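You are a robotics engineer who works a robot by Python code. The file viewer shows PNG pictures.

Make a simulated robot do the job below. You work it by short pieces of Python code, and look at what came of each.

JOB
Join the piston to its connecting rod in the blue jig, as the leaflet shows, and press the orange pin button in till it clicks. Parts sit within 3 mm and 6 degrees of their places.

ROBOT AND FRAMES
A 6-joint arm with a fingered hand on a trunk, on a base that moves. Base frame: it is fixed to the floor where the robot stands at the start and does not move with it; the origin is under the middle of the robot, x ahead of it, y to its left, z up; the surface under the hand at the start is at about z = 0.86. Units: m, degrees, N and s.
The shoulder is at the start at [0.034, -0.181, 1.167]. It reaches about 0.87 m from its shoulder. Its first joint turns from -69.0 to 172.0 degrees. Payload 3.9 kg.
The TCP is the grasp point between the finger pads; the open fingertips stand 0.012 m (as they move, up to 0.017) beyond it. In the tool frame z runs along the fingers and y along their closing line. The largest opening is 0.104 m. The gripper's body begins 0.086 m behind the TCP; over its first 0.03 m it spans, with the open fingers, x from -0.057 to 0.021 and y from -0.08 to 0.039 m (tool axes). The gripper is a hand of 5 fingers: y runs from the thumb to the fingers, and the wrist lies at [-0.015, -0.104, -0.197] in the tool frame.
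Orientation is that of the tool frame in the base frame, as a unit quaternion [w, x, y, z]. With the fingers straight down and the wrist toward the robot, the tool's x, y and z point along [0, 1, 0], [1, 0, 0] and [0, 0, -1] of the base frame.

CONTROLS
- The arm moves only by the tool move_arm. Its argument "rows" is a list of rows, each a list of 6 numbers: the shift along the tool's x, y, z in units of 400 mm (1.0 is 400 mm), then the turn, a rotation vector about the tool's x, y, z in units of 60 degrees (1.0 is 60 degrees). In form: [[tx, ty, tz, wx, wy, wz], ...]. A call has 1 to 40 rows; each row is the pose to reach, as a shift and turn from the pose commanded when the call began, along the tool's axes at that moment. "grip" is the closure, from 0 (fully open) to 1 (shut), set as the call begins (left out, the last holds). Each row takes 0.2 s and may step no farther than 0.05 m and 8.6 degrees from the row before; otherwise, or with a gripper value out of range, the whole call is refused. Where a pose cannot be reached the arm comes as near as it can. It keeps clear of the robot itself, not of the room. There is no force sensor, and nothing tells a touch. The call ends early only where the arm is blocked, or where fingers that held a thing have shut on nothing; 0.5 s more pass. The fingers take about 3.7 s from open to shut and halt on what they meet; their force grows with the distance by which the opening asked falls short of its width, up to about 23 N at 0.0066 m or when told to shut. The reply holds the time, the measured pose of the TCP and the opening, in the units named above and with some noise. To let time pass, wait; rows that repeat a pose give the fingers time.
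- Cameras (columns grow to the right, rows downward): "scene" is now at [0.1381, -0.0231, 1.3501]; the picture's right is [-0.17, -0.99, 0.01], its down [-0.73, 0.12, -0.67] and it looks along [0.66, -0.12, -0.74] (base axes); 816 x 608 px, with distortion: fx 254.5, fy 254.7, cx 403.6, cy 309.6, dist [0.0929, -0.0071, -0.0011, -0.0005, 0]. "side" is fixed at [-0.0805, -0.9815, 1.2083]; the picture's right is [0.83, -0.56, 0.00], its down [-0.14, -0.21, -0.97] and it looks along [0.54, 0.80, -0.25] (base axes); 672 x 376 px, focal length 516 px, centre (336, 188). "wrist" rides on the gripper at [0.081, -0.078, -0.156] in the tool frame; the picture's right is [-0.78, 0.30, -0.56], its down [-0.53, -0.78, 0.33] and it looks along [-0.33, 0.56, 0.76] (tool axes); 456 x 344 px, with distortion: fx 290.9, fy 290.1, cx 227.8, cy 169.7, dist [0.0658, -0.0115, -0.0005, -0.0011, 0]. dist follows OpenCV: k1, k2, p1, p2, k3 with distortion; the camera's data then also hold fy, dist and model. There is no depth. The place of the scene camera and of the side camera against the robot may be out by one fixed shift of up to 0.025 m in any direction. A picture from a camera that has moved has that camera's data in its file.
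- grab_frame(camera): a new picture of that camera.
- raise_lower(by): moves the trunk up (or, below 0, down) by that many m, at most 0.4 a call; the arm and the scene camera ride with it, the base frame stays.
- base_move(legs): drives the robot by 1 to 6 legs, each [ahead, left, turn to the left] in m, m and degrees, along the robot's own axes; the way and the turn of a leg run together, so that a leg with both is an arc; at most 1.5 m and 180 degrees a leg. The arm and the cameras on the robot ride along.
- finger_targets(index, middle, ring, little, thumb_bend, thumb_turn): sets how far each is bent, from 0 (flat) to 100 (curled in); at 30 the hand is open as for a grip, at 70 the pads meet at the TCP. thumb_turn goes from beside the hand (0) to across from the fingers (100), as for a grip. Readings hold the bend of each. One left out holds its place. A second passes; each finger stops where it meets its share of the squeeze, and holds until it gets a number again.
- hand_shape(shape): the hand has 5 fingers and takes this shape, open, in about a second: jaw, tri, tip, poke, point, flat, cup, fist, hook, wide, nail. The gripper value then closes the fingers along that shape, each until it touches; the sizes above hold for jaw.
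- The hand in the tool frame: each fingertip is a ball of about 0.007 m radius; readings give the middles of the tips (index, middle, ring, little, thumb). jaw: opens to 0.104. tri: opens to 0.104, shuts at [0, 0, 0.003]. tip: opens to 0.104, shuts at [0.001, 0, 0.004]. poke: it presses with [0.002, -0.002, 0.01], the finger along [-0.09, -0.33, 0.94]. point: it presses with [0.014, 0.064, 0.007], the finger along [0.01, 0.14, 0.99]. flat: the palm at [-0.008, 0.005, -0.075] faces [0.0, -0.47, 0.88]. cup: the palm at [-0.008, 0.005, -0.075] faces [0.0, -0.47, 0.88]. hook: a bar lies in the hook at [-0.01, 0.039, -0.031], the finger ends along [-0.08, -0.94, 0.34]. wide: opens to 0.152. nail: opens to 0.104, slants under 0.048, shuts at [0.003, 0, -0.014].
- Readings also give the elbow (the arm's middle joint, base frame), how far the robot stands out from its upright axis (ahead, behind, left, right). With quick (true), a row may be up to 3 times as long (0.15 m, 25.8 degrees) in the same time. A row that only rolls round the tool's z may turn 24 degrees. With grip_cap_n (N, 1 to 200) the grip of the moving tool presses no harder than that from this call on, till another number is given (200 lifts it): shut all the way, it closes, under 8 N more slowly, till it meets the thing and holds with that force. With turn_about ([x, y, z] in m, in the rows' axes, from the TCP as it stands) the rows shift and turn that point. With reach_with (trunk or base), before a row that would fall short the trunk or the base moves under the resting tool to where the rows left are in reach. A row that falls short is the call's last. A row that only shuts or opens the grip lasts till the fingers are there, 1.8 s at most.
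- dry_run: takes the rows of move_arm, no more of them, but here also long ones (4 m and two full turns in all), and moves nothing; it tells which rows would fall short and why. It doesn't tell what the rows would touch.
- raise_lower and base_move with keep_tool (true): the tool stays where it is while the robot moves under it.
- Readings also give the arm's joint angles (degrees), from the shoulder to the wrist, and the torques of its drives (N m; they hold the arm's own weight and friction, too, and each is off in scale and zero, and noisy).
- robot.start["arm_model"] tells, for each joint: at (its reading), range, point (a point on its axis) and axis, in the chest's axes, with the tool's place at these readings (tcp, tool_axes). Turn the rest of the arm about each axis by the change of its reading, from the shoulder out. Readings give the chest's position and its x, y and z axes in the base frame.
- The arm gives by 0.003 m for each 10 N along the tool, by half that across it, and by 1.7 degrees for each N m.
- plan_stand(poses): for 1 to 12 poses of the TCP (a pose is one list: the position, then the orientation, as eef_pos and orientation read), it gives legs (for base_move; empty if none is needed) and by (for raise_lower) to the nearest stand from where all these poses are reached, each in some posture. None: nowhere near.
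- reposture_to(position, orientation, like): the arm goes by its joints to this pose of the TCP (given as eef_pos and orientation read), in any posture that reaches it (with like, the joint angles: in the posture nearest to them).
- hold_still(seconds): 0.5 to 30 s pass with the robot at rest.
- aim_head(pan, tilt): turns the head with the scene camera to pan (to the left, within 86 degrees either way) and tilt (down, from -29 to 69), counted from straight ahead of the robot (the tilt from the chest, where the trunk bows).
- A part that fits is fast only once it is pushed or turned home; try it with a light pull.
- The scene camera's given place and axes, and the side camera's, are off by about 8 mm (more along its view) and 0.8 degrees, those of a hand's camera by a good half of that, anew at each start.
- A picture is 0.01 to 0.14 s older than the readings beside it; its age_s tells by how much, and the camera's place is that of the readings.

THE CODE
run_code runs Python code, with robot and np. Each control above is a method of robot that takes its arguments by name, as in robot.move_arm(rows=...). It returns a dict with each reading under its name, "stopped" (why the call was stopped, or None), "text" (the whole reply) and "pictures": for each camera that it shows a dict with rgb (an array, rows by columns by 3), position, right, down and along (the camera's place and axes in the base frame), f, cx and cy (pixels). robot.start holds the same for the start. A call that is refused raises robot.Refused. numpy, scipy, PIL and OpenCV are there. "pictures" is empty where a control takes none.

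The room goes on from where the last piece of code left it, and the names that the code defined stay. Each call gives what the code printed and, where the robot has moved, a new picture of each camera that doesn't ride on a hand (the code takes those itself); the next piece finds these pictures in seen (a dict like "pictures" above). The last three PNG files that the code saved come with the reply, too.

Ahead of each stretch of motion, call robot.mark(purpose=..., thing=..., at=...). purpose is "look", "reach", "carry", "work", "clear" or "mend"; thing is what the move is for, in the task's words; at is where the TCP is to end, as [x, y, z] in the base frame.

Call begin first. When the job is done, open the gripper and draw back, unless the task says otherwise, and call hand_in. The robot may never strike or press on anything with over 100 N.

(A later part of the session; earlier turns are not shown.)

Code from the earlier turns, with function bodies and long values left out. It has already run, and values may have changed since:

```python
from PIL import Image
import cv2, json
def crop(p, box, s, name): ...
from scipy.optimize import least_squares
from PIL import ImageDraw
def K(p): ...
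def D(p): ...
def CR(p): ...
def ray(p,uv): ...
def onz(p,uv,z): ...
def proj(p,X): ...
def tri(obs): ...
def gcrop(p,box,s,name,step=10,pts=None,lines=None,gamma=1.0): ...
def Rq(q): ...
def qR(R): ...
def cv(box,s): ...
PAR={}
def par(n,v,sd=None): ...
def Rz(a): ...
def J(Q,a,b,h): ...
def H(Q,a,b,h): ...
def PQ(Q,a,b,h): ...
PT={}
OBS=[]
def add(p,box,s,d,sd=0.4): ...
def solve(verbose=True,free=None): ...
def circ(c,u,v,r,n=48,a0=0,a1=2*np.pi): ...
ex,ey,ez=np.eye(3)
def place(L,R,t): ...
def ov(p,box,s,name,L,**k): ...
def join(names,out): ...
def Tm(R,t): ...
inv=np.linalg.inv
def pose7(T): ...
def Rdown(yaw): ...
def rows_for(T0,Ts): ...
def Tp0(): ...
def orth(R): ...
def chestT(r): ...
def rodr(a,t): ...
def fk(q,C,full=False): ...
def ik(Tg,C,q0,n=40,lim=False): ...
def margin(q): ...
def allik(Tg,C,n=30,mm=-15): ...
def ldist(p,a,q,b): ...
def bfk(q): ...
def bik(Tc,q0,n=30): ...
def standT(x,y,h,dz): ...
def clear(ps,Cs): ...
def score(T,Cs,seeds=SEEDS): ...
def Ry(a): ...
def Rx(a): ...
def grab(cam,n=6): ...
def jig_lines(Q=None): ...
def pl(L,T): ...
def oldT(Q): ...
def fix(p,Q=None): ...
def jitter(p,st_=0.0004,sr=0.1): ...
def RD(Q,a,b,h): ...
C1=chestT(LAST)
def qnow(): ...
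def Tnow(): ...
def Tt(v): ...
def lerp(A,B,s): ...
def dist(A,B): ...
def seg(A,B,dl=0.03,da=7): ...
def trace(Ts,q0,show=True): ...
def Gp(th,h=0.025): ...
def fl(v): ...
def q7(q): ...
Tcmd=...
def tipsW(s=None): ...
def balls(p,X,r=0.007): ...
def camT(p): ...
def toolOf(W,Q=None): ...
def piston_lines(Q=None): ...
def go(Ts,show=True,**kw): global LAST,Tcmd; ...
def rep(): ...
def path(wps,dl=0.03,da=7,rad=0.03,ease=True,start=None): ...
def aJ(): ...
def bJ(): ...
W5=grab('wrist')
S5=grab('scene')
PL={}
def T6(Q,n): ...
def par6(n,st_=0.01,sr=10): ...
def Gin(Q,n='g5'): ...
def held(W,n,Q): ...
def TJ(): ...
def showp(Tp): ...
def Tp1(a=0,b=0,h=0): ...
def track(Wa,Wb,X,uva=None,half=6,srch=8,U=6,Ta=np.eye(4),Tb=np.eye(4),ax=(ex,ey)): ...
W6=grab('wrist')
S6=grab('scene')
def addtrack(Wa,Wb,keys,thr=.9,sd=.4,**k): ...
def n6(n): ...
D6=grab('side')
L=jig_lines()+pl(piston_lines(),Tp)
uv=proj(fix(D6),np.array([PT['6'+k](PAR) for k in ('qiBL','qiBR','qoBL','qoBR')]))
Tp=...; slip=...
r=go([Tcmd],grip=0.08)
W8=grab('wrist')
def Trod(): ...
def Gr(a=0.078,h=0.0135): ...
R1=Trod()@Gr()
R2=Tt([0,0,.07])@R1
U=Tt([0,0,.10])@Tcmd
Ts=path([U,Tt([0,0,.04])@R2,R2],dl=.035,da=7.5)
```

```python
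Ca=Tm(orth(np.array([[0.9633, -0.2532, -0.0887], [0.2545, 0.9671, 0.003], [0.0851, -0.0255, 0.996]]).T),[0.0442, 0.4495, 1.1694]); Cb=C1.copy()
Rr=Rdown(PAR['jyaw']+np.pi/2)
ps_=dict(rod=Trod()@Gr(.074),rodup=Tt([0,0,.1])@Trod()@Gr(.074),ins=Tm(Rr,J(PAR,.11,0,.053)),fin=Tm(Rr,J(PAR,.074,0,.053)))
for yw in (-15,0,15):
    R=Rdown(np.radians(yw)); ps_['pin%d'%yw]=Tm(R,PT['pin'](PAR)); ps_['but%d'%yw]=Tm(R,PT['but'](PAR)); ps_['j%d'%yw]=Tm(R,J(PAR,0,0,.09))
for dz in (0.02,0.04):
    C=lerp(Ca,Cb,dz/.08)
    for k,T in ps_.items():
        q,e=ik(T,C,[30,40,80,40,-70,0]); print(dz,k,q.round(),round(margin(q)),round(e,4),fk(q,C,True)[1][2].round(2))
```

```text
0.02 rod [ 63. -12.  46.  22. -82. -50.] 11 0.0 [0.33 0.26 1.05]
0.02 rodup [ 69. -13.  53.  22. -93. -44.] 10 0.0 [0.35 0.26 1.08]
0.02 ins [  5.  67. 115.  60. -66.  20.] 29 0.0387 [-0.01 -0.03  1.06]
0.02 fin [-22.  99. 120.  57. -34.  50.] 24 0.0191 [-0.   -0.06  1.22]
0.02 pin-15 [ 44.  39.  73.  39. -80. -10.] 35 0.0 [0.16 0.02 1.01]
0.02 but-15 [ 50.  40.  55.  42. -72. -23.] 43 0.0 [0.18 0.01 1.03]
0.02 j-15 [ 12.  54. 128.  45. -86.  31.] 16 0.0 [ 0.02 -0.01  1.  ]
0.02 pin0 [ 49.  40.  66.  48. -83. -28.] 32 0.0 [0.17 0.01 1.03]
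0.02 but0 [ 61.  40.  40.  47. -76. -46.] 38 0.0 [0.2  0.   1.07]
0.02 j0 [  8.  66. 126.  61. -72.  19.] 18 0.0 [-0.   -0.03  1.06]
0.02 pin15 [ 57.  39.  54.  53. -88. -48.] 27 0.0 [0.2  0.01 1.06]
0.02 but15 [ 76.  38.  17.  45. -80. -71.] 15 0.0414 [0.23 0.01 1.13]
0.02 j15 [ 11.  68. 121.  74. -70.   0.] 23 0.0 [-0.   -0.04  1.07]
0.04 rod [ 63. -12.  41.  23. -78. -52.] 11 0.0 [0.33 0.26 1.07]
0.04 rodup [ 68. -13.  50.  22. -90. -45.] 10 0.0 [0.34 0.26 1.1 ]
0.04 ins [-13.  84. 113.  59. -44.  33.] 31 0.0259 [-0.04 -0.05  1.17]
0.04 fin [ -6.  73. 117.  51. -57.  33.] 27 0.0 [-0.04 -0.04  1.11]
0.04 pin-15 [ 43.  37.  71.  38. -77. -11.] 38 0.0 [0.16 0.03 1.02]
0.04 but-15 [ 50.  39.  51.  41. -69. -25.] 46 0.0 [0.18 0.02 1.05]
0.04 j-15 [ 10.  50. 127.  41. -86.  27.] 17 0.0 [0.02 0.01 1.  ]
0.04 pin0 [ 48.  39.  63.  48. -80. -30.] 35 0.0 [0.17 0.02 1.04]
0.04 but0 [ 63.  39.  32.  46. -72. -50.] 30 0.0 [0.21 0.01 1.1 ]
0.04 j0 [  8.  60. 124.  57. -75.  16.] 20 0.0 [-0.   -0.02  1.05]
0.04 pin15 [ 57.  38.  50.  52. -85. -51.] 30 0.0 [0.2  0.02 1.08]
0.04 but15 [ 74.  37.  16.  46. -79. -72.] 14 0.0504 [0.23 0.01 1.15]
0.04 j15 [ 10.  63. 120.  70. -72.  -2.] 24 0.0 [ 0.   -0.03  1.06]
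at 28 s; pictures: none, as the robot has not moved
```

```python
def smin(q,C):
    T,ps,ax=fk(q,C,True); Jm=np.r_[np.cross(ax,T[:3,3]-ps).T,0.3*ax.T]
    return np.linalg.svd(Jm)[1][-1]*np.sign(np.linalg.det(Jm))
def follow(Ts,q,C):
    out=[]
    for T in Ts:
        q,e=ik(T,C,q); out.append((q,e,smin(q,C)))
    return out
def Gr(a=0.074,h=0.013,ty=0,tx=0): return Tm(Rdown(np.pi/2)@Ry(ty)@Rx(tx),[a,0,h])
def Trod1(a=0,b=0,h=0): return Tm(Rz(PAR['jyaw']),J(PAR,a,b,PAR['th']+h))
print('now',smin(qnow(),C1))
for dz in (0.02,0.05,0.08,0.12):
    C=lerp(Ca,Cb,dz/.08)
    for ty,tx in ((0,0),(-6,0),(6,0),(0,-6),(0,6)):
        g=Gr(ty=ty,tx=tx); A=Trod()@g
        q,e=ik(A,C,[63,-12,46,22,-82,-50])
        Ts=seg(Tt([0,0,.1])@A,Trod1(.035,0,.06)@g)+seg(Trod1(.035,0,.06)@g,Trod1(.035)@g,.015)+seg(Trod1(.035)@g,Trod1()@g,.015)
        o=follow(Ts,np.array([68,-13,50,22,-90,-45.]),C)
        print(dz,ty,tx,'pick',q.round(),round(e,3),round(smin(q,C),3),'| way maxerr',round(max(x[1] for x in o),3),'above',round(o[-8][2],3),'ins',o[-4][0].round(),round(o[-4][2],3),'fin',round(o[-1][2],3))
```

```text
now -0.06636869487130437
0.02 0 0 pick [ 63. -12.  46.  22. -82. -50.] 0.0 -0.062 | way maxerr 0.068 above -0.032 ins [ -3.  77. 115.  62. -55.  27.] -0.016 fin 0.035
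0.02 -6 0 pick [ 58. -14.  55.  16. -81. -51.] 0.0 -0.081 | way maxerr 0.051 above -0.016 ins [-23. 101. 117.  55. -35.  48.] 0.039 fin 0.012
0.02 6 0 pick [ 70. -10.  34.  28. -80. -50.] 0.0 -0.034 | way maxerr 0.052 above 0.03 ins [-16.  95. 113.  75. -34.  32.] 0.02 fin 0.024
0.02 0 -6 pick [ 59. -11.  53.  27. -81. -51.] 0.0 -0.074 | way maxerr 0.112 above -0.03 ins [-22.  96. 119.  62. -27.  39.] 0.025 fin 0.03
0.02 0 6 pick [ 68. -14.  37.  17. -81. -49.] 0.0 -0.044 | way maxerr 0.007 above 0.021 ins [-14.  94. 112.  69. -44.  34.] 0.021 fin 0.037
0.05 0 0 pick [ 64. -12.  37.  23. -75. -53.] 0.0 -0.044 | way maxerr 0.043 above -0.02 ins [-13.  81. 112.  56. -46.  32.] -0.006 fin -0.031
0.05 -6 0 pick [ 58. -14.  48.  17. -76. -53.] 0.0 -0.068 | way maxerr 0.025 above 0.037 ins [-25.  93. 114.  45. -37.  49.] 0.025 fin 0.038
0.05 6 0 pick [ 75. -10.  16.  30. -70. -55.] 0.007 -0.001 | way maxerr 0.052 above 0.002 ins [-16.  86. 109.  68. -37.  30.] 0.002 fin 0.019
0.05 0 -6 pick [ 59. -10.  46.  29. -76. -54.] 0.0 -0.059 | way maxerr 0.095 above -0.023 ins [-18.  84. 115.  54. -34.  35.] 0.002 fin 0.006
0.05 0 6 pick [ 72. -13.  22.  19. -71. -52.] 0.0 -0.015 | way maxerr 0.0 above -0.025 ins [  5.  64. 108.  56. -70.  19.] -0.042 fin -0.05
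0.08 0 0 pick [ 73. -11.  12.  28. -61. -60.] 0.001 0.008 | way maxerr 0.015 above -0.007 ins [ -4.  63. 108.  51. -58.  20.] -0.046 fin -0.054
0.08 -6 0 pick [ 58. -13.  39.  19. -69. -56.] 0.0 -0.049 | way maxerr 0.0 above -0.025 ins [ -2.  58. 110.  42. -63.  19.] -0.052 fin -0.06
0.08 6 0 pick [ 76.  -9.   6.  32. -63. -59.] 0.021 0.019 | way maxerr 0.014 above 0.003 ins [-38. 102. 105.  56. -15.  52.] 0.029 fin 0.027
0.08 0 -6 pick [ 61. -10.  34.  31. -68. -59.] 0.0 -0.035 | way maxerr 0.08 above -0.017 ins [-15.  71. 110.  46. -41.  31.] -0.026 fin -0.042
0.08 0 6 pick [ 76. -12.   6.  22. -61. -56.] 0.017 0.016 | way maxerr 0.0 above -0.043 ins [  5.  56. 105.  51. -72.  14.] -0.059 fin -0.065
0.12 0 0 pick [ 70. -10.   7.  28. -56. -62.] 0.027 0.016 | way maxerr 0.0 above -0.051 ins [ -1.  53. 103.  45. -60.  13.] -0.073 fin -0.079
0.12 -6 0 pick [ 64. -12.  18.  23. -56. -61.] 0.014 -0.006 | way maxerr 0.0 above -0.056 ins [ -1.  49. 104.  36. -64.  12.] -0.077 fin -0.083
0.12 6 0 pick [ 71.  -9.   6.  31. -60. -60.] 0.042 0.019 | way maxerr 0.0 above -0.047 ins [ -2.  56. 100.  55. -57.  12.] -0.07 fin -0.075
0.12 0 -6 pick [ 65.  -9.  15.  35. -57. -65.] 0.023 0.003 | way maxerr 0.0 above -0.034 ins [ -8.  56. 105.  43. -49.  18.] -0.067 fin -0.074
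0.12 0 6 pick [ 71. -12.   6.  21. -58. -56.] 0.038 0.016 | way maxerr 0.0 above -0.063 ins [  6.  49.  99.  45. -71.   8.] -0.079 fin -0.084
at 28 s; pictures: none, as the robot has not moved
```

```python
C=C1
for ty,tx in ((-7,0),(-8,2),(-10,3)):
    g=Gr(.082,ty=ty,tx=tx); A=Trod()@g
    q,e=ik(A,C,[63,-12,46,22,-82,-50])
    Ts=seg(Tt([0,0,.1])@A,Trod1(.035,0,.03)@g)+seg(Trod1(.035,0,.03)@g,Trod1(.035)@g,.015)+seg(Trod1(.035)@g,Trod1()@g,.015)+seg(Trod1()@g,Trod1(0,0,.06)@g,.02)
    o=follow(Ts,np.array([68,-13,50,22,-90,-45.]),C)
    print(ty,tx,q.round(),round(smin(q,C),3),np.array([x[2] for x in o]).round(3)[-11:])
for yw in (-45,-30,-15,0):
    R=Rdown(np.radians(yw))
    for k,X in dict(pin=PT['pin'](PAR),but=PT['but'](PAR),butup=PT['but'](PAR)+[0,0,.08],j=J(PAR,0,0,.09),jup=J(PAR,0,0,.15)).items():
        q,e=ik(Tm(R,X),C,[30,30,90,30,-75,0]); print(yw,k,q.round(),round(margin(q)),round(e,4),round(smin(q,C),3),fk(q,C,True)[1][2].round(2))
```

```text
-7 0 [ 60. -13.  36.  19. -67. -57.] -0.043 [-0.035 -0.04  -0.046 -0.051 -0.054 -0.056 -0.059 -0.053 -0.047 -0.04  -0.034]
-8 2 [ 61. -13.  35.  16. -66. -56.] -0.042 [-0.043 -0.047 -0.052 -0.056 -0.059 -0.061 -0.064 -0.058 -0.052 -0.047 -0.042]
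-10 3 [ 59. -14.  37.  13. -66. -56.] -0.048 [-0.048 -0.052 -0.056 -0.06  -0.063 -0.065 -0.067 -0.062 -0.057 -0.052 -0.048]
-45 pin [ 38.  29.  69.  12. -73.  20.] 42 0.0 -0.098 [0.17 0.07 1.03]
-45 but [ 43.  32.  52.  16. -62.  13.] 50 0.0 -0.07 [0.18 0.05 1.06]
-45 butup [ 47.  35.  61.  17. -74.  13.] 41 0.0 -0.079 [0.18 0.03 1.08]
-45 j [  14.   21.  120.    2. -100.   33.] 15 0.0 -0.078 [0.09 0.13 0.95]
-45 jup [  22.   23.  123.    5. -111.   32.] 4 0.0 -0.066 [0.12 0.11 0.97]
-30 pin [ 38.  32.  69.  25. -71.   4.] 44 0.0 -0.092 [0.16 0.05 1.04]
-30 but [ 45.  35.  50.  29. -61.  -7.] 48 0.0 -0.06 [0.18 0.04 1.07]
-30 butup [ 48.  37.  59.  29. -73.  -4.] 42 0.0 -0.07 [0.17 0.02 1.09]
-30 j [ 11.  31. 122.  19. -94.  28.] 21 0.0 -0.067 [0.05 0.09 0.97]
-30 jup [  18.   35.  126.   24. -103.   30.] 12 0.0 -0.053 [0.08 0.06 1.  ]
-15 pin [ 41.  35.  65.  37. -72. -14.] 43 0.0 -0.08 [0.16 0.04 1.06]
-15 but [ 52.  36.  40.  40. -63. -30.] 38 0.0 -0.038 [0.19 0.02 1.1 ]
-15 butup [ 53.  39.  52.  39. -74. -24.] 41 0.0 -0.055 [0.18 0.01 1.11]
-15 j [  7.  42. 122.  35. -84.  21.] 22 0.0 -0.06 [0.02 0.04 1.01]
-15 jup [ 13.  48. 126.  42. -91.  26.] 18 0.0 -0.046 [0.03 0.01 1.04]
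0 pin [ 46.  36.  56.  46. -75. -34.] 40 0.0 -0.063 [0.18 0.03 1.08]
0 but [ 69.  36.  13.  44. -64. -60.] 11 0.0246 0.011 [0.22 0.02 1.17]
0 butup [ 65.  39.  34.  44. -76. -48.] 32 0.0 -0.024 [0.21 0.01 1.16]
0 j [  6.  50. 120.  50. -76.  10.] 24 0.0 -0.056 [0.   0.01 1.04]
0 jup [ 11.  57. 123.  57. -80.  15.] 21 0.0 -0.042 [ 0.01 -0.01  1.08]
at 28 s; pictures: none, as the robot has not moved
```

```python
GR=Gr(.082,.013,ty=-8)
R1=Trod()@GR; R2=Tt([0,0,.06])@R1
U=Tt(ez*.09+aJ()*.01)@Tcmd
Ts=path([U,Tt([0,0,.04])@R2,R2],dl=.035,da=7.5,rad=.025)
o=follow(Ts,qnow(),C1); print(len(Ts),min(margin(x[0]) for x in o),np.array([x[2] for x in o]).round(3))
robot.mark(purpose='reach',thing='connecting rod',at=fl(R1[:3,3]))
r=go(Ts)
r=robot.hand_shape(shape='tri'); LAST=r; rep(); print(r['fingertips'])
W9=grab('wrist'); S9=grab('scene'); D9=grab('side')
def rod_lines(Q=None):
    Q=Q or PAR; t=Q['rt']; l=Q['rl']
    return [circ([0,0,t],ex,ey,.008),circ([0,0,t],ex,ey,.012),circ([0,0,0],ex,ey,.012),circ([l,0,t],ex,ey,.021),circ([l,0,t],ex,ey,.027),np.array([[0,0,t],[l,0,t]])]
ov(W9,(0,0,456,344),3,'a.png',pl(rod_lines(),Trod()),step=0,gamma=.7)
L=pl(piston_lines(),Tp1())
ov(D9,(245,175,310,230),10,'/tmp/a.jpg',L,step=0,gamma=.7)
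gcrop(D9,(245,175,310,230),10,'/tmp/b.jpg',step=0,gamma=.7)
ov(S9,(485,325,545,380),10,'/tmp/c.jpg',L,step=0,gamma=.7)
join(['/tmp/a.jpg','/tmp/b.jpg','/tmp/c.jpg'],'c.png')
```

```text
18 9.090422507668725 [-0.062 -0.048 -0.036 -0.051 -0.071 -0.087 -0.101 -0.113 -0.122 -0.128 -0.127 -0.123 -0.115 -0.103 -0.088 -0.072 -0.069 -0.067]
t 31.8 cmd [0.7035 0.2595 0.9348] err mm [ 0.9  0.9 -0.8] rot [0.14 0.27 0.08] gap 0.0956 bend [32.0, 33.0, 33.0, 33.0, 33.0, 97.0]
  q [59.6, -13.9, 0.0, 47.1, 16.4, -76.5, -52.9] tq [21.76, -2.3, 0.05, 6.91, -0.08, 0.65, -0.02] chest [0.0319, 0.4536, 1.2497]
t 32.7 cmd [0.7035 0.2595 0.9348] err mm [-0.9  0.1 -1.1] rot [ 0.25  0.22 -0.06] gap 0.097 bend [31.0, 30.0, 92.0, 92.0, 34.0, 97.0]
  q [59.4, -13.9, 0.0, 47.7, 16.4, -76.7, -52.8] tq [21.57, -2.19, 0.01, 6.91, -0.21, 0.57, 0.0] chest [0.032, 0.4535, 1.2497]
[[0.0086, 0.0562, 0.0037], [-0.0091, 0.0589, 0.0043], [-0.0248, -0.0079, -0.0517], [-0.0371, -0.0089, -0.0557], [-0.0002, -0.0594, 0.002]]
at 35 s; pictures: scene, side, a.png, c.png
```

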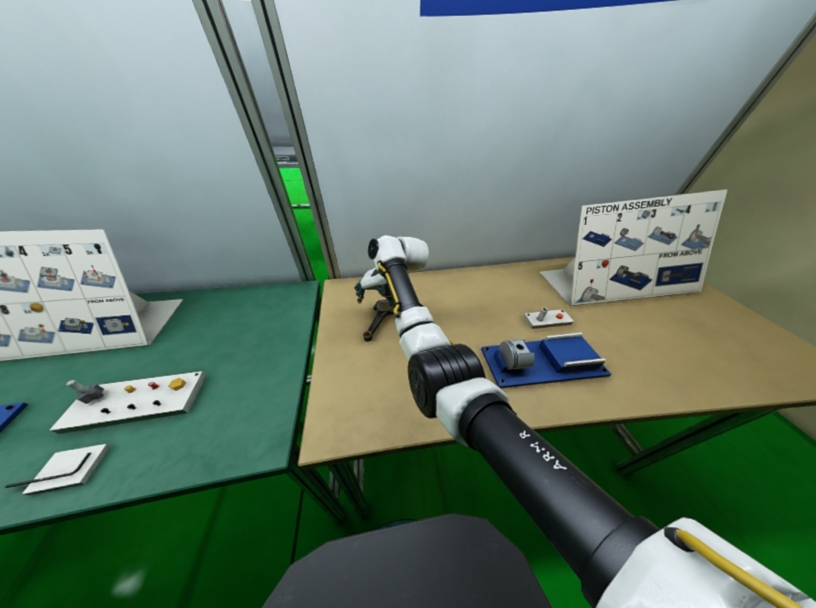

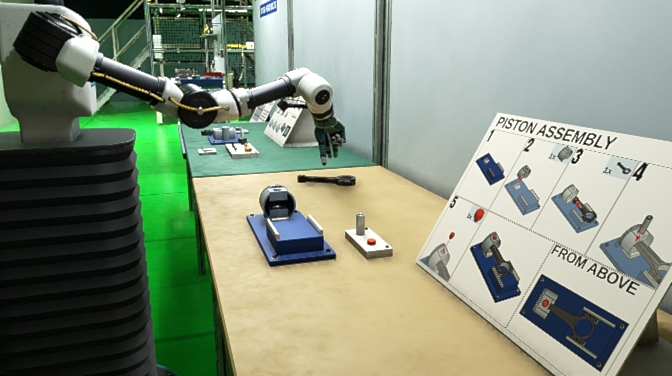

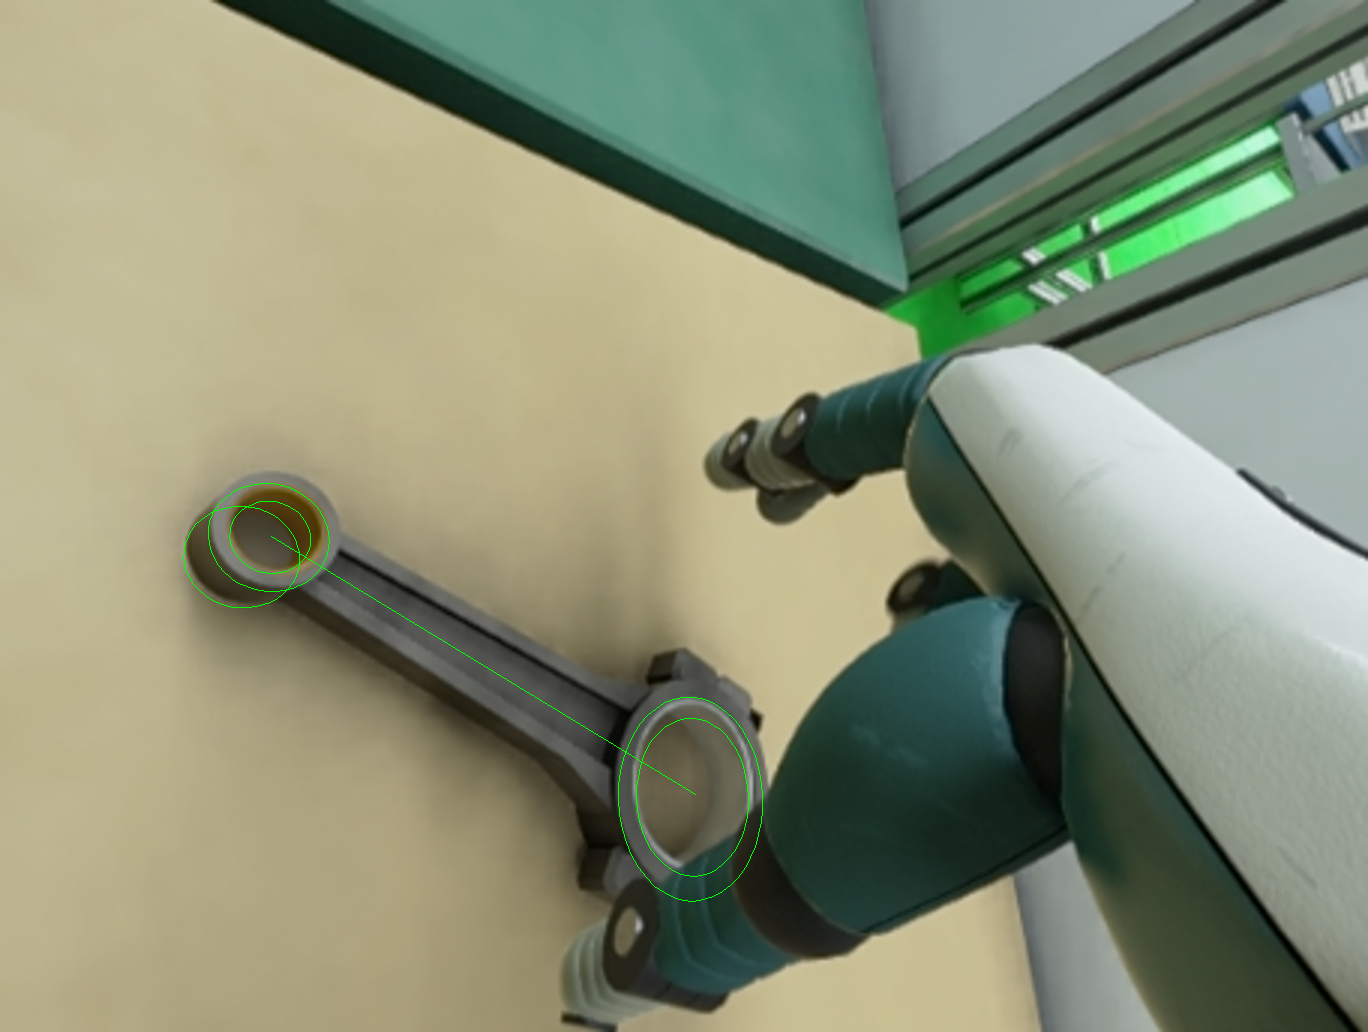

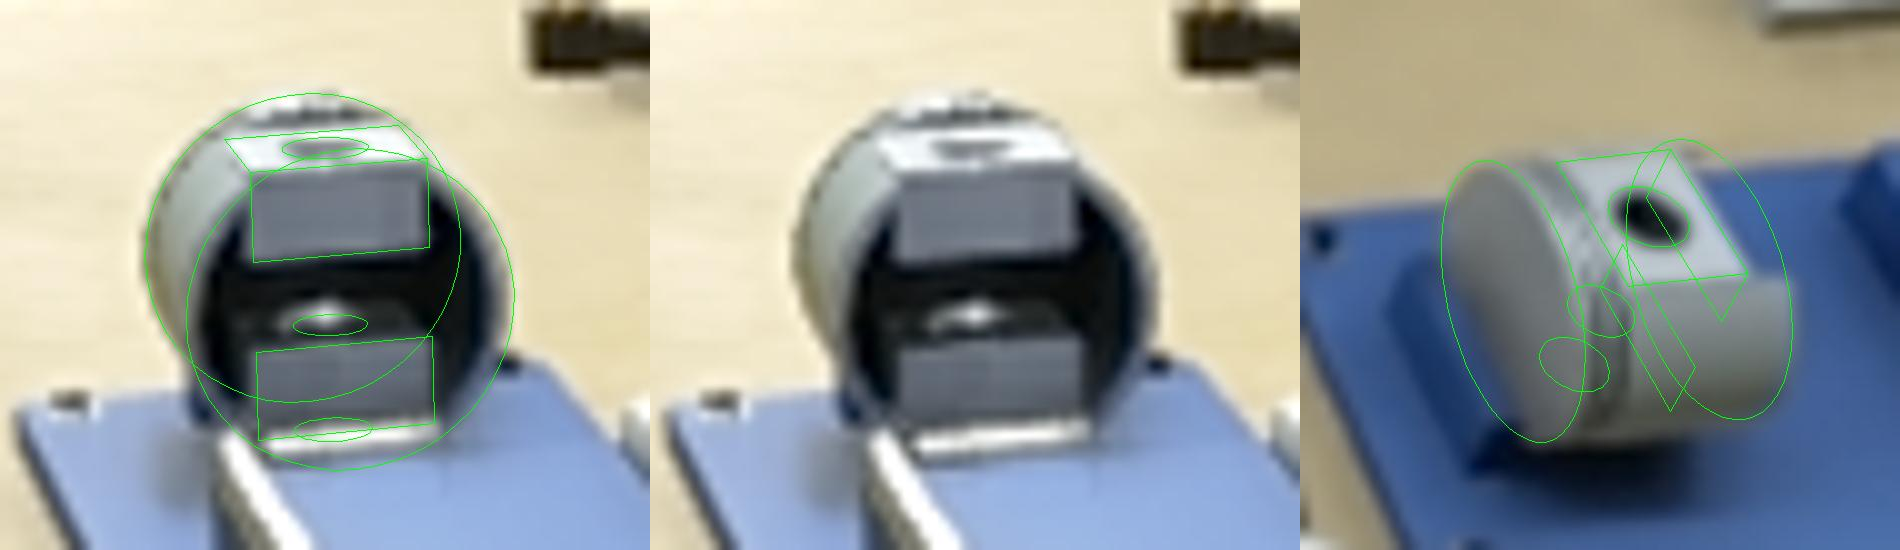

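```python
def rect(p,T,x0,x1,y0,y1,sc,name=None,gamma=.7,L=None,grid=10):
    # top view of the plane z=0 of frame T; mm; sc px/mm
    q=fix(p); xs=np.arange(x0,x1,1/sc); ys=np.arange(y1,y0,-1/sc); gx,gy=np.meshgrid(xs,ys)
    X=np.stack([gx.ravel(),gy.ravel(),0*gx.ravel()],1)/1000@T[:3,:3].T+T[:3,3]
    uv=proj(q,X).astype(np.float32).reshape(*gx.shape,2)
    a=cv2.remap(p['rgb'],uv[...,0],uv[...,1],cv2.INTER_CUBIC); im=Image.fromarray((255*(a/255.)**gamma).astype(np.uint8)); d=ImageDraw.Draw(im)
    f=lambda x,y:((x-x0)*sc,(y1-y)*sc)
    for x in range(int(np.ceil(x0/grid))*grid,int(x1),grid):
        d.text((f(x,0)[0],0),str(x),fill='red')
        for y in range(int(np.ceil(y0/grid))*grid,int(y1),grid):
            u,v=f(x,y); d.ellipse([u-1,v-1,u+1,v+1],fill='red' if x*y else 'cyan')
    for y in range(int(np.ceil(y0/grid))*grid,int(y1),grid): d.text((0,f(0,y)[1]-5),str(y),fill='red')
    for l in (L or []): d.line([f(*(1000*x[:2])) for x in l],fill='lime')
    if name: im.save(name)
    return im
from scipy.ndimage import map_coordinates
def edges(p,X,Nrm,w=0.0012,q=None,pol=0):
    # strongest edge along X+s*Nrm, |s|<w
    q=q or fix(p); s=np.linspace(-w,w,49); Pn=X[:,None]+s[None,:,None]*Nrm[:,None]
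    uv=proj(q,Pn.reshape(-1,3))
    if 'flt' not in p: p['flt']=p['rgb'].astype(float)
    I=np.stack([map_coordinates(p['flt'][...,c],[uv[:,1],uv[:,0]],order=3,mode='nearest') for c in range(3)],-1).reshape(len(X),len(s),3)
    g=np.gradient(I,axis=1); m=np.linalg.norm(g,axis=2)
    if pol: m=m*(np.sign(g.sum(2))==pol)
    k=m.argmax(1); ok=(k>1)&(k<len(s)-2)
    return X+s[k][:,None]*Nrm,m.max(1)/(s[1]-s[0])/1000*ok
def fitcirc(p,T,r,w=.0012,a0=0,a1=360,pol=0,fixr=False,it=3,thr=8):
    c=np.zeros(2); t=np.radians(np.linspace(a0,a1,72,endpoint=False)); n=np.stack([np.cos(t),np.sin(t),0*t],1); q=fix(p)
    for i in range(it):
        E,m=edges(p,(np.r_[c,0]+r*n)@T[:3,:3].T+T[:3,3],n@T[:3,:3].T,w,q,pol); e=((E-T[:3,3])@T[:3,:3])[m>thr,:2]
        s=least_squares(lambda x:(np.linalg.norm(e-x[:2],axis=1)-(r if fixr else x[2]))*1000,np.r_[c,r],loss='cauchy',f_scale=.2)
        c=s.x[:2]; r=r if fixr else s.x[2]
    X=T[:3,:3]@np.r_[c,0]+T[:3,3]
    print('circle c mm',(c*1000).round(2),'r',round(r*1000,2),'n',len(e),'med',np.median(np.abs(s.fun)).round(2))
    return X,r,proj(q,X)[0]
jitter(W9,.0012,.15)
add(W9,(0,0),3,dict(rs=(276,530),rbig=(697,786)),.5)
solve(False,free=n6(W9['id'])+['rx','ry','ryaw','rl','rt']); print([round(PAR[k],4) for k in ['rx','ry','ryaw','rl','rt']],toolOf(W9)[:3,3]-Tcmd[:3,3])
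Tt_=Trod()@Tt([0,0,PAR['rt']])
rect(W9,Tt_,-20,165,-40,40,8,'a.png')
fitcirc(W9,Tt_,.013,a0=40,a1=170); fitcirc(W9,Tt_,.0085); fitcirc(W9,Tt_@Tt([PAR['rl'],0,0]),.0235,a0=0,a1=250,pol=-1)
```

```text
[np.float64(0.645), np.float64(0.3167), np.float64(-0.7702), np.float64(0.1311), np.float64(0.0187)] [-0.0003  0.0006 -0.002 ]
circle c mm [0.32 0.67] r 12.89 n 72 med 0.05
circle c mm [0.13 0.33] r 8.96 n 70 med 0.05
circle c mm [-0.81  1.17] r 22.83 n 72 med 0.05
at 35 s; pictures: a.png
```

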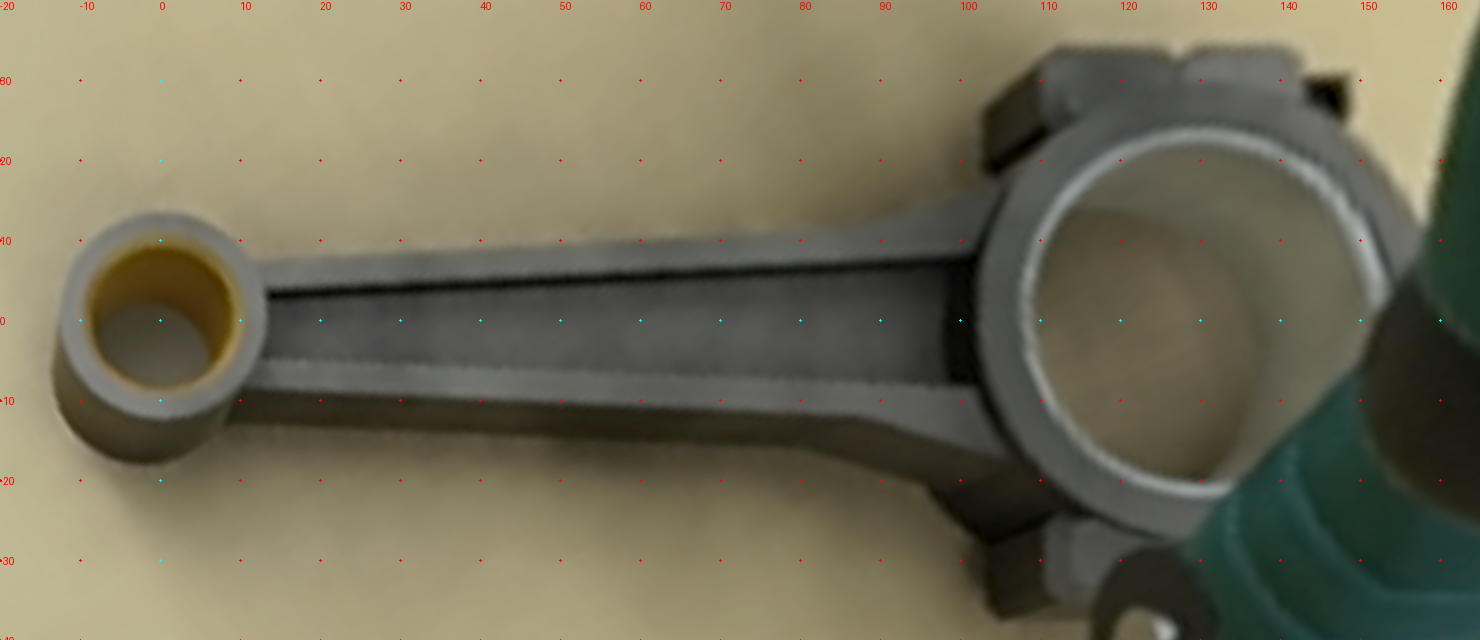

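```python
OBS[:]=[o for o in OBS if o[0] is not W9]
OBS.append((W9,'rs',proj(fix(W9),(Tt_@[.0002,.0005,0,1])[:3])[0],.3)); OBS.append((W9,'rbig',proj(fix(W9),(Tt_@[PAR['rl']-.0008,.00117,0,1])[:3])[0],.3))
solve(False); print([round(PAR[k],4) for k in ['rx','ry','ryaw','rl','rt','z0']])
off=toolOf(W9)[:3,3]-Tcmd[:3,3]; print(off)
GR=Gr(.079,.0135,ty=-8); R1=Tt(-off*0.7)@Trod()@GR
r=go(path([R1],dl=.011),grip=0.56); print(r['fingertips'])
W10=grab('wrist'); jitter(W10,.0012,.15)
addtrack(W9,W10,['rs'],half=22,srch=6,thr=.8)
ov(W10,(0,0,456,344),3,'a.png',pl(rod_lines(),Trod()),step=0,gamma=.7)
```

```text
[np.float64(0.6457), np.float64(0.3177), np.float64(-0.7665), np.float64(0.1312), np.float64(0.0185), np.float64(0.8614)]
[-0.0004  0.001  -0.0011]
t 39.6 cmd [0.7029 0.2622 0.8757] err mm [-0.6 -0.6 -0.4] rot [ 0.05 -0.17  0.26] gap 0.044 bend [52.0, 52.0, 95.0, 96.0, 53.0, 100.0]
  q [58.0, -13.3, 0.0, 39.5, 17.9, -67.7, -57.0] tq [21.02, -2.03, 0.09, 7.24, -0.26, 0.43, 0.02] chest [0.032, 0.4535, 1.2497]
[[0.009, 0.0295, 0.0045], [-0.0088, 0.0297, 0.0041], [-0.0243, -0.0069, -0.0548], [-0.0365, -0.0079, -0.0614], [-0.0002, -0.0311, 0.003]]
rs [134.5 149.7] 0.98 [3.  2.2]
at 40 s; pictures: scene, side, a.png
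```

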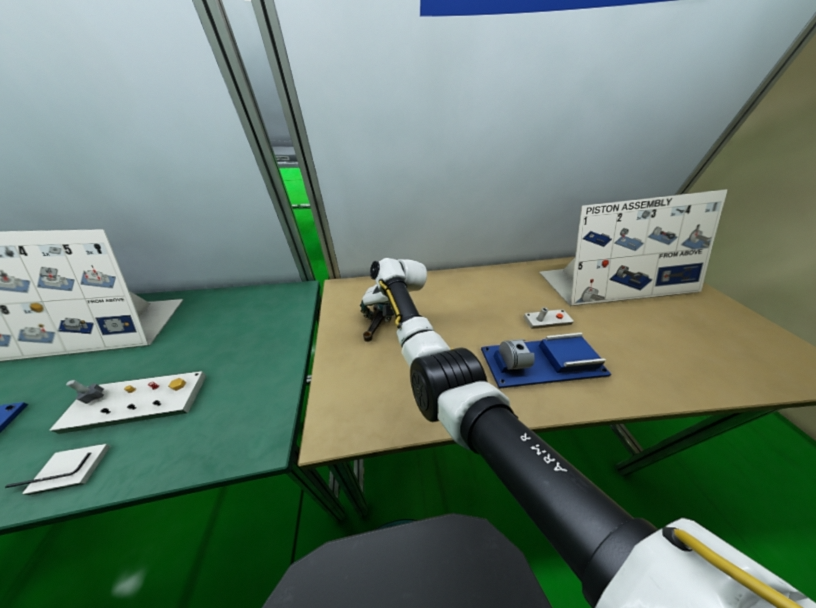

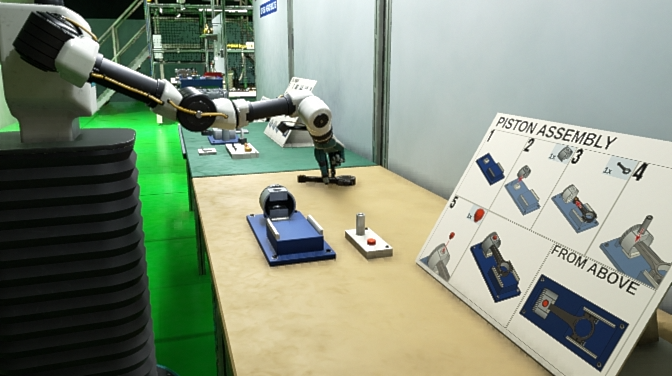

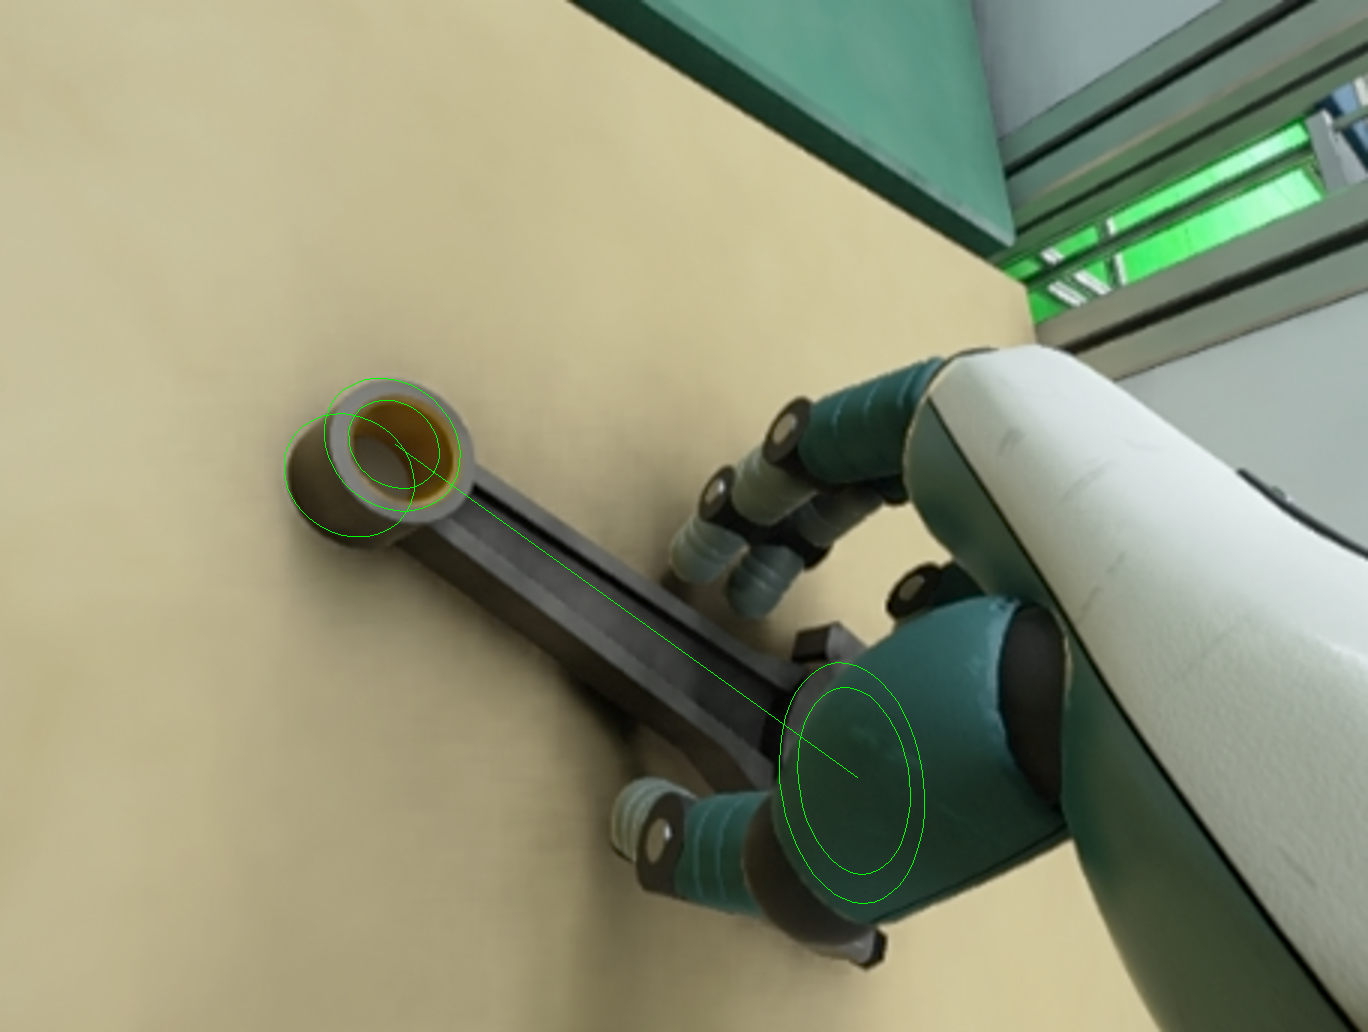

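```python
solve(False,free=n6(W10['id'])); print(toolOf(W10)[:3,3]-Tcmd[:3,3], (inv(Trod())@toolOf(W10))[:3,3])
r=go([Tcmd],grip=1.0); print(r['fingertips'])
W11=grab('wrist')
a=rect(W10,Trod()@Tt([0,0,PAR['rt']]),-20,130,-35,40,8)
W11b=dict(W11); 
for k in ('position','right','down','along','id'): W11b[k]=W10[k]
b=rect(W11b,Trod()@Tt([0,0,PAR['rt']]),-20,130,-35,40,8)
def vjoin(ims,name):
    im=Image.new('RGB',(max(i.width for i in ims),sum(i.height for i in ims))); y=0
    for i in ims: im.paste(i,(0,y)); y+=i.height
    im.save(name)
vjoin([a,b],'a.png')
```

```text
[-0.0008  0.0002 -0.0006] [ 0.079  -0.0007  0.0137]
t 41.6 cmd [0.7029 0.2622 0.8757] err mm [-0.7 -0.8 -0.9] rot [-0.02 -0.02  0.25] gap 0.0173 bend [63.0, 63.0, 99.0, 100.0, 63.0, 100.0]
  q [57.9, -13.3, 0.0, 39.6, 17.9, -67.7, -57.1] tq [21.59, -2.12, 0.02, 7.64, -0.36, 0.53, 0.02] chest [0.0322, 0.4536, 1.2497]
[[0.0093, 0.0155, 0.004], [-0.0078, 0.0171, 0.004], [-0.0249, -0.007, -0.0609], [-0.036, -0.0069, -0.0673], [0.0005, -0.0156, 0.0031]]
at 42 s; pictures: scene, side, a.png
```

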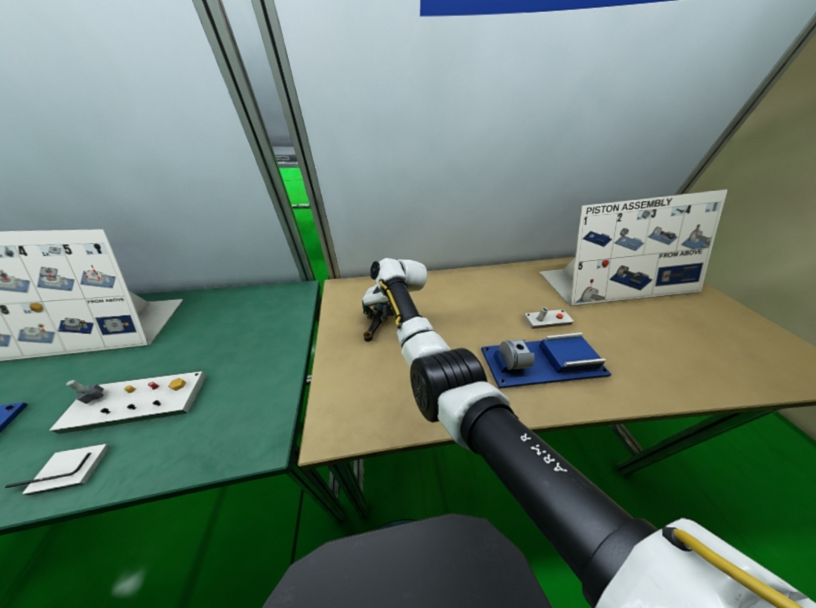

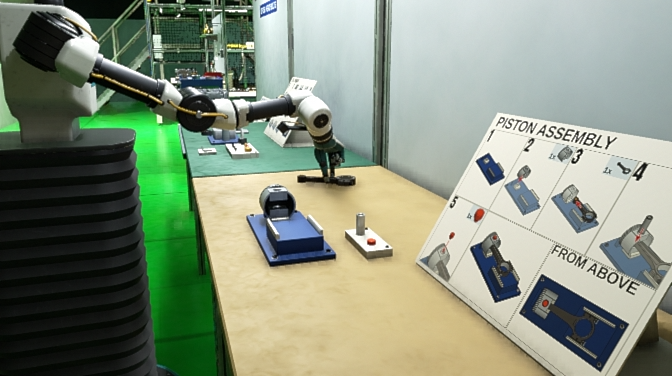

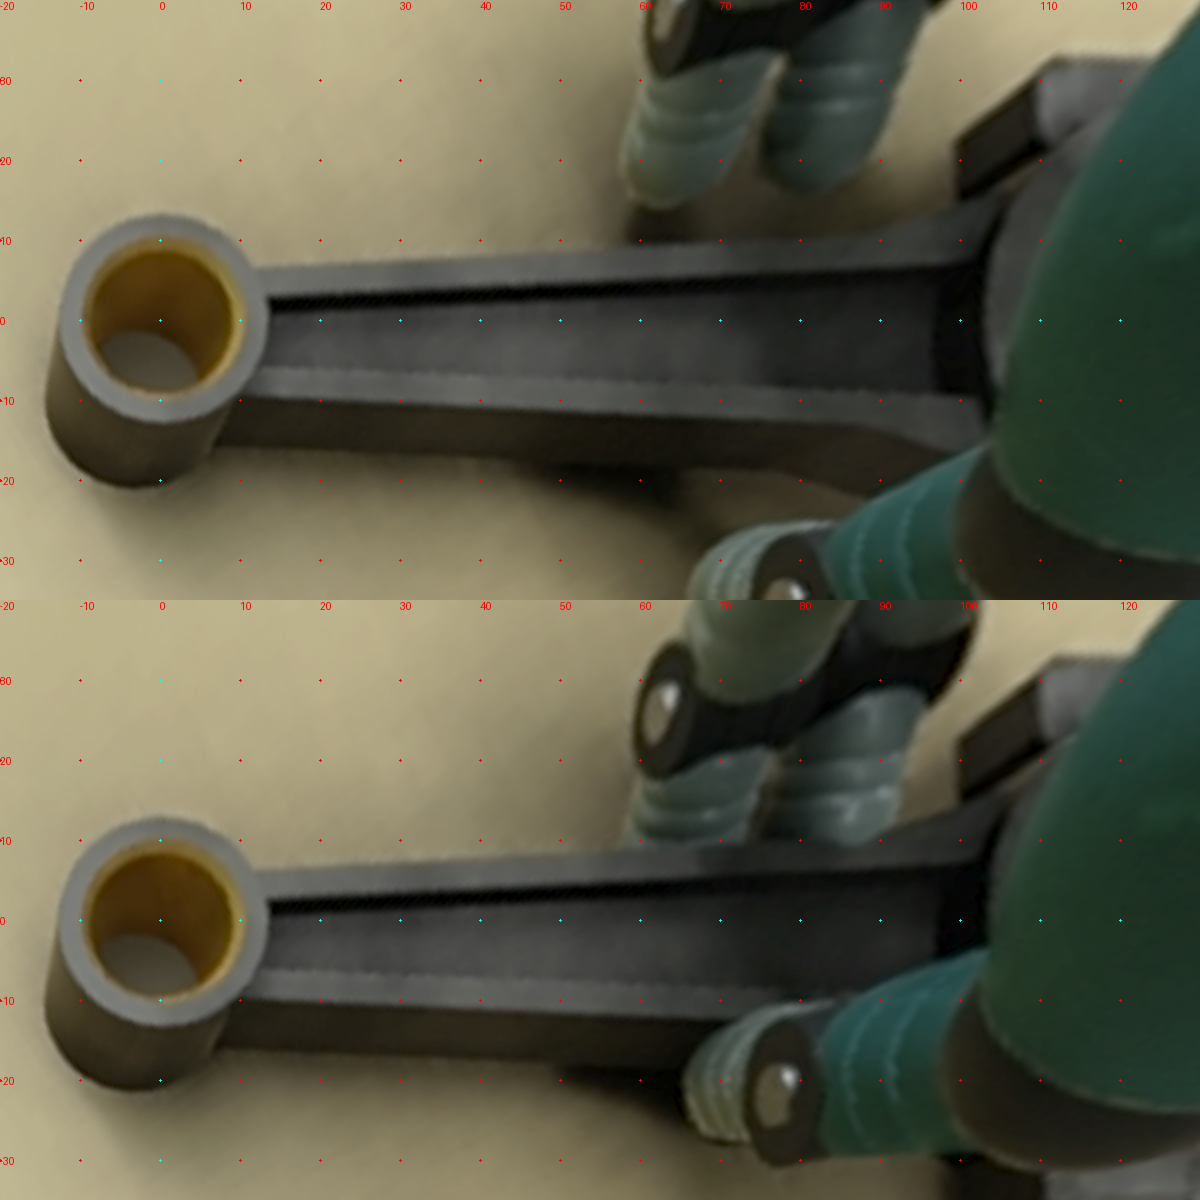

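```python
A=Tcmd.copy()
GRi=inv(toolOf(W10))@Trod()@Tt([0,-.0003,0])   # rod in tool
G_=inv(GRi)
robot.mark(purpose='carry',thing='connecting rod',at=fl((Trod1()@G_)[:3,3]))
def shift(Wa,Wb,uv,half,srch=10,U=6):
    def samp(W,h):
        g=np.arange(-h*U,h*U+1)/U; gx,gy=np.meshgrid(g,g)
        return cv2.remap(W['rgb'].astype(np.float32),np.float32(uv[0]+gx),np.float32(uv[1]+gy),cv2.INTER_CUBIC,borderMode=cv2.BORDER_REPLICATE)
    c=cv2.matchTemplate(samp(Wb,half+srch),samp(Wa,half),cv2.TM_CCOEFF_NORMED); _,mx,_,loc=cv2.minMaxLoc(c)
    return np.array(loc)/U-srch,mx
U1=Tt([0,0,.02])@A
Ts=path([Tt([-.01,-.01,.09])@A,Trod1(.04,.12,.06)@G_,Trod1(.042,0,.036)@G_,Trod1(.036,0,.017)@G_],start=U1,dl=.03,da=7)
o=follow(Ts,qnow(),C1); print(len(Ts),min(margin(x[0]) for x in o),np.array([x[2] for x in o]).round(3))
r=go(path([U1],dl=.011))
W12=grab('wrist',3); d,m=shift(W11,W12,(134.5,150),22); print(d,m,shift(W11,W12,(274,213),7))
if np.linalg.norm(d)<5 and m>.8:
    r=go(Ts); print(r['fingertips'])
W13=grab('wrist'); S13=grab('scene'); D13=grab('side'); print(shift(W11,W13,(134.5,150),16),shift(W11,W13,(274,213),7))
ov(W13,(0,0,456,344),3,'a.png',jig_lines()+pl(piston_lines(),Tp1())+pl(rod_lines(),toolOf(W13)@GRi),step=0,gamma=.7)
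```

```text
24 9.481684554343959 [-0.063 -0.074 -0.086 -0.098 -0.108 -0.116 -0.122 -0.127 -0.13  -0.132 -0.131 -0.129 -0.125 -0.121 -0.117 -0.112 -0.108 -0.103 -0.096 -0.083 -0.065
 -0.041 -0.04  -0.043]
t 42.9 cmd [0.7029 0.2622 0.8957] err mm [ 0.4 -1.1  0.1] rot [0.03 0.08 0.25] gap 0.0172 bend [63.0, 62.0, 100.0, 100.0, 63.0, 100.0]
  q [57.8, -13.6, 0.0, 43.7, 17.1, -71.6, -55.5] tq [23.59, -2.37, 0.14, 8.87, -0.12, 0.79, -0.01] chest [0.0319, 0.4536, 1.2512]
[ 8.5    -7.8333] 0.7140921950340271 (array([-2.8333,  0.5   ]), 0.9821155667304993)
(array([ 9.5   , -7.8333]), 0.6817306876182556) (array([-2.8333,  0.5   ]), 0.9821837544441223)
at 43 s; pictures: scene, side, a.png
```

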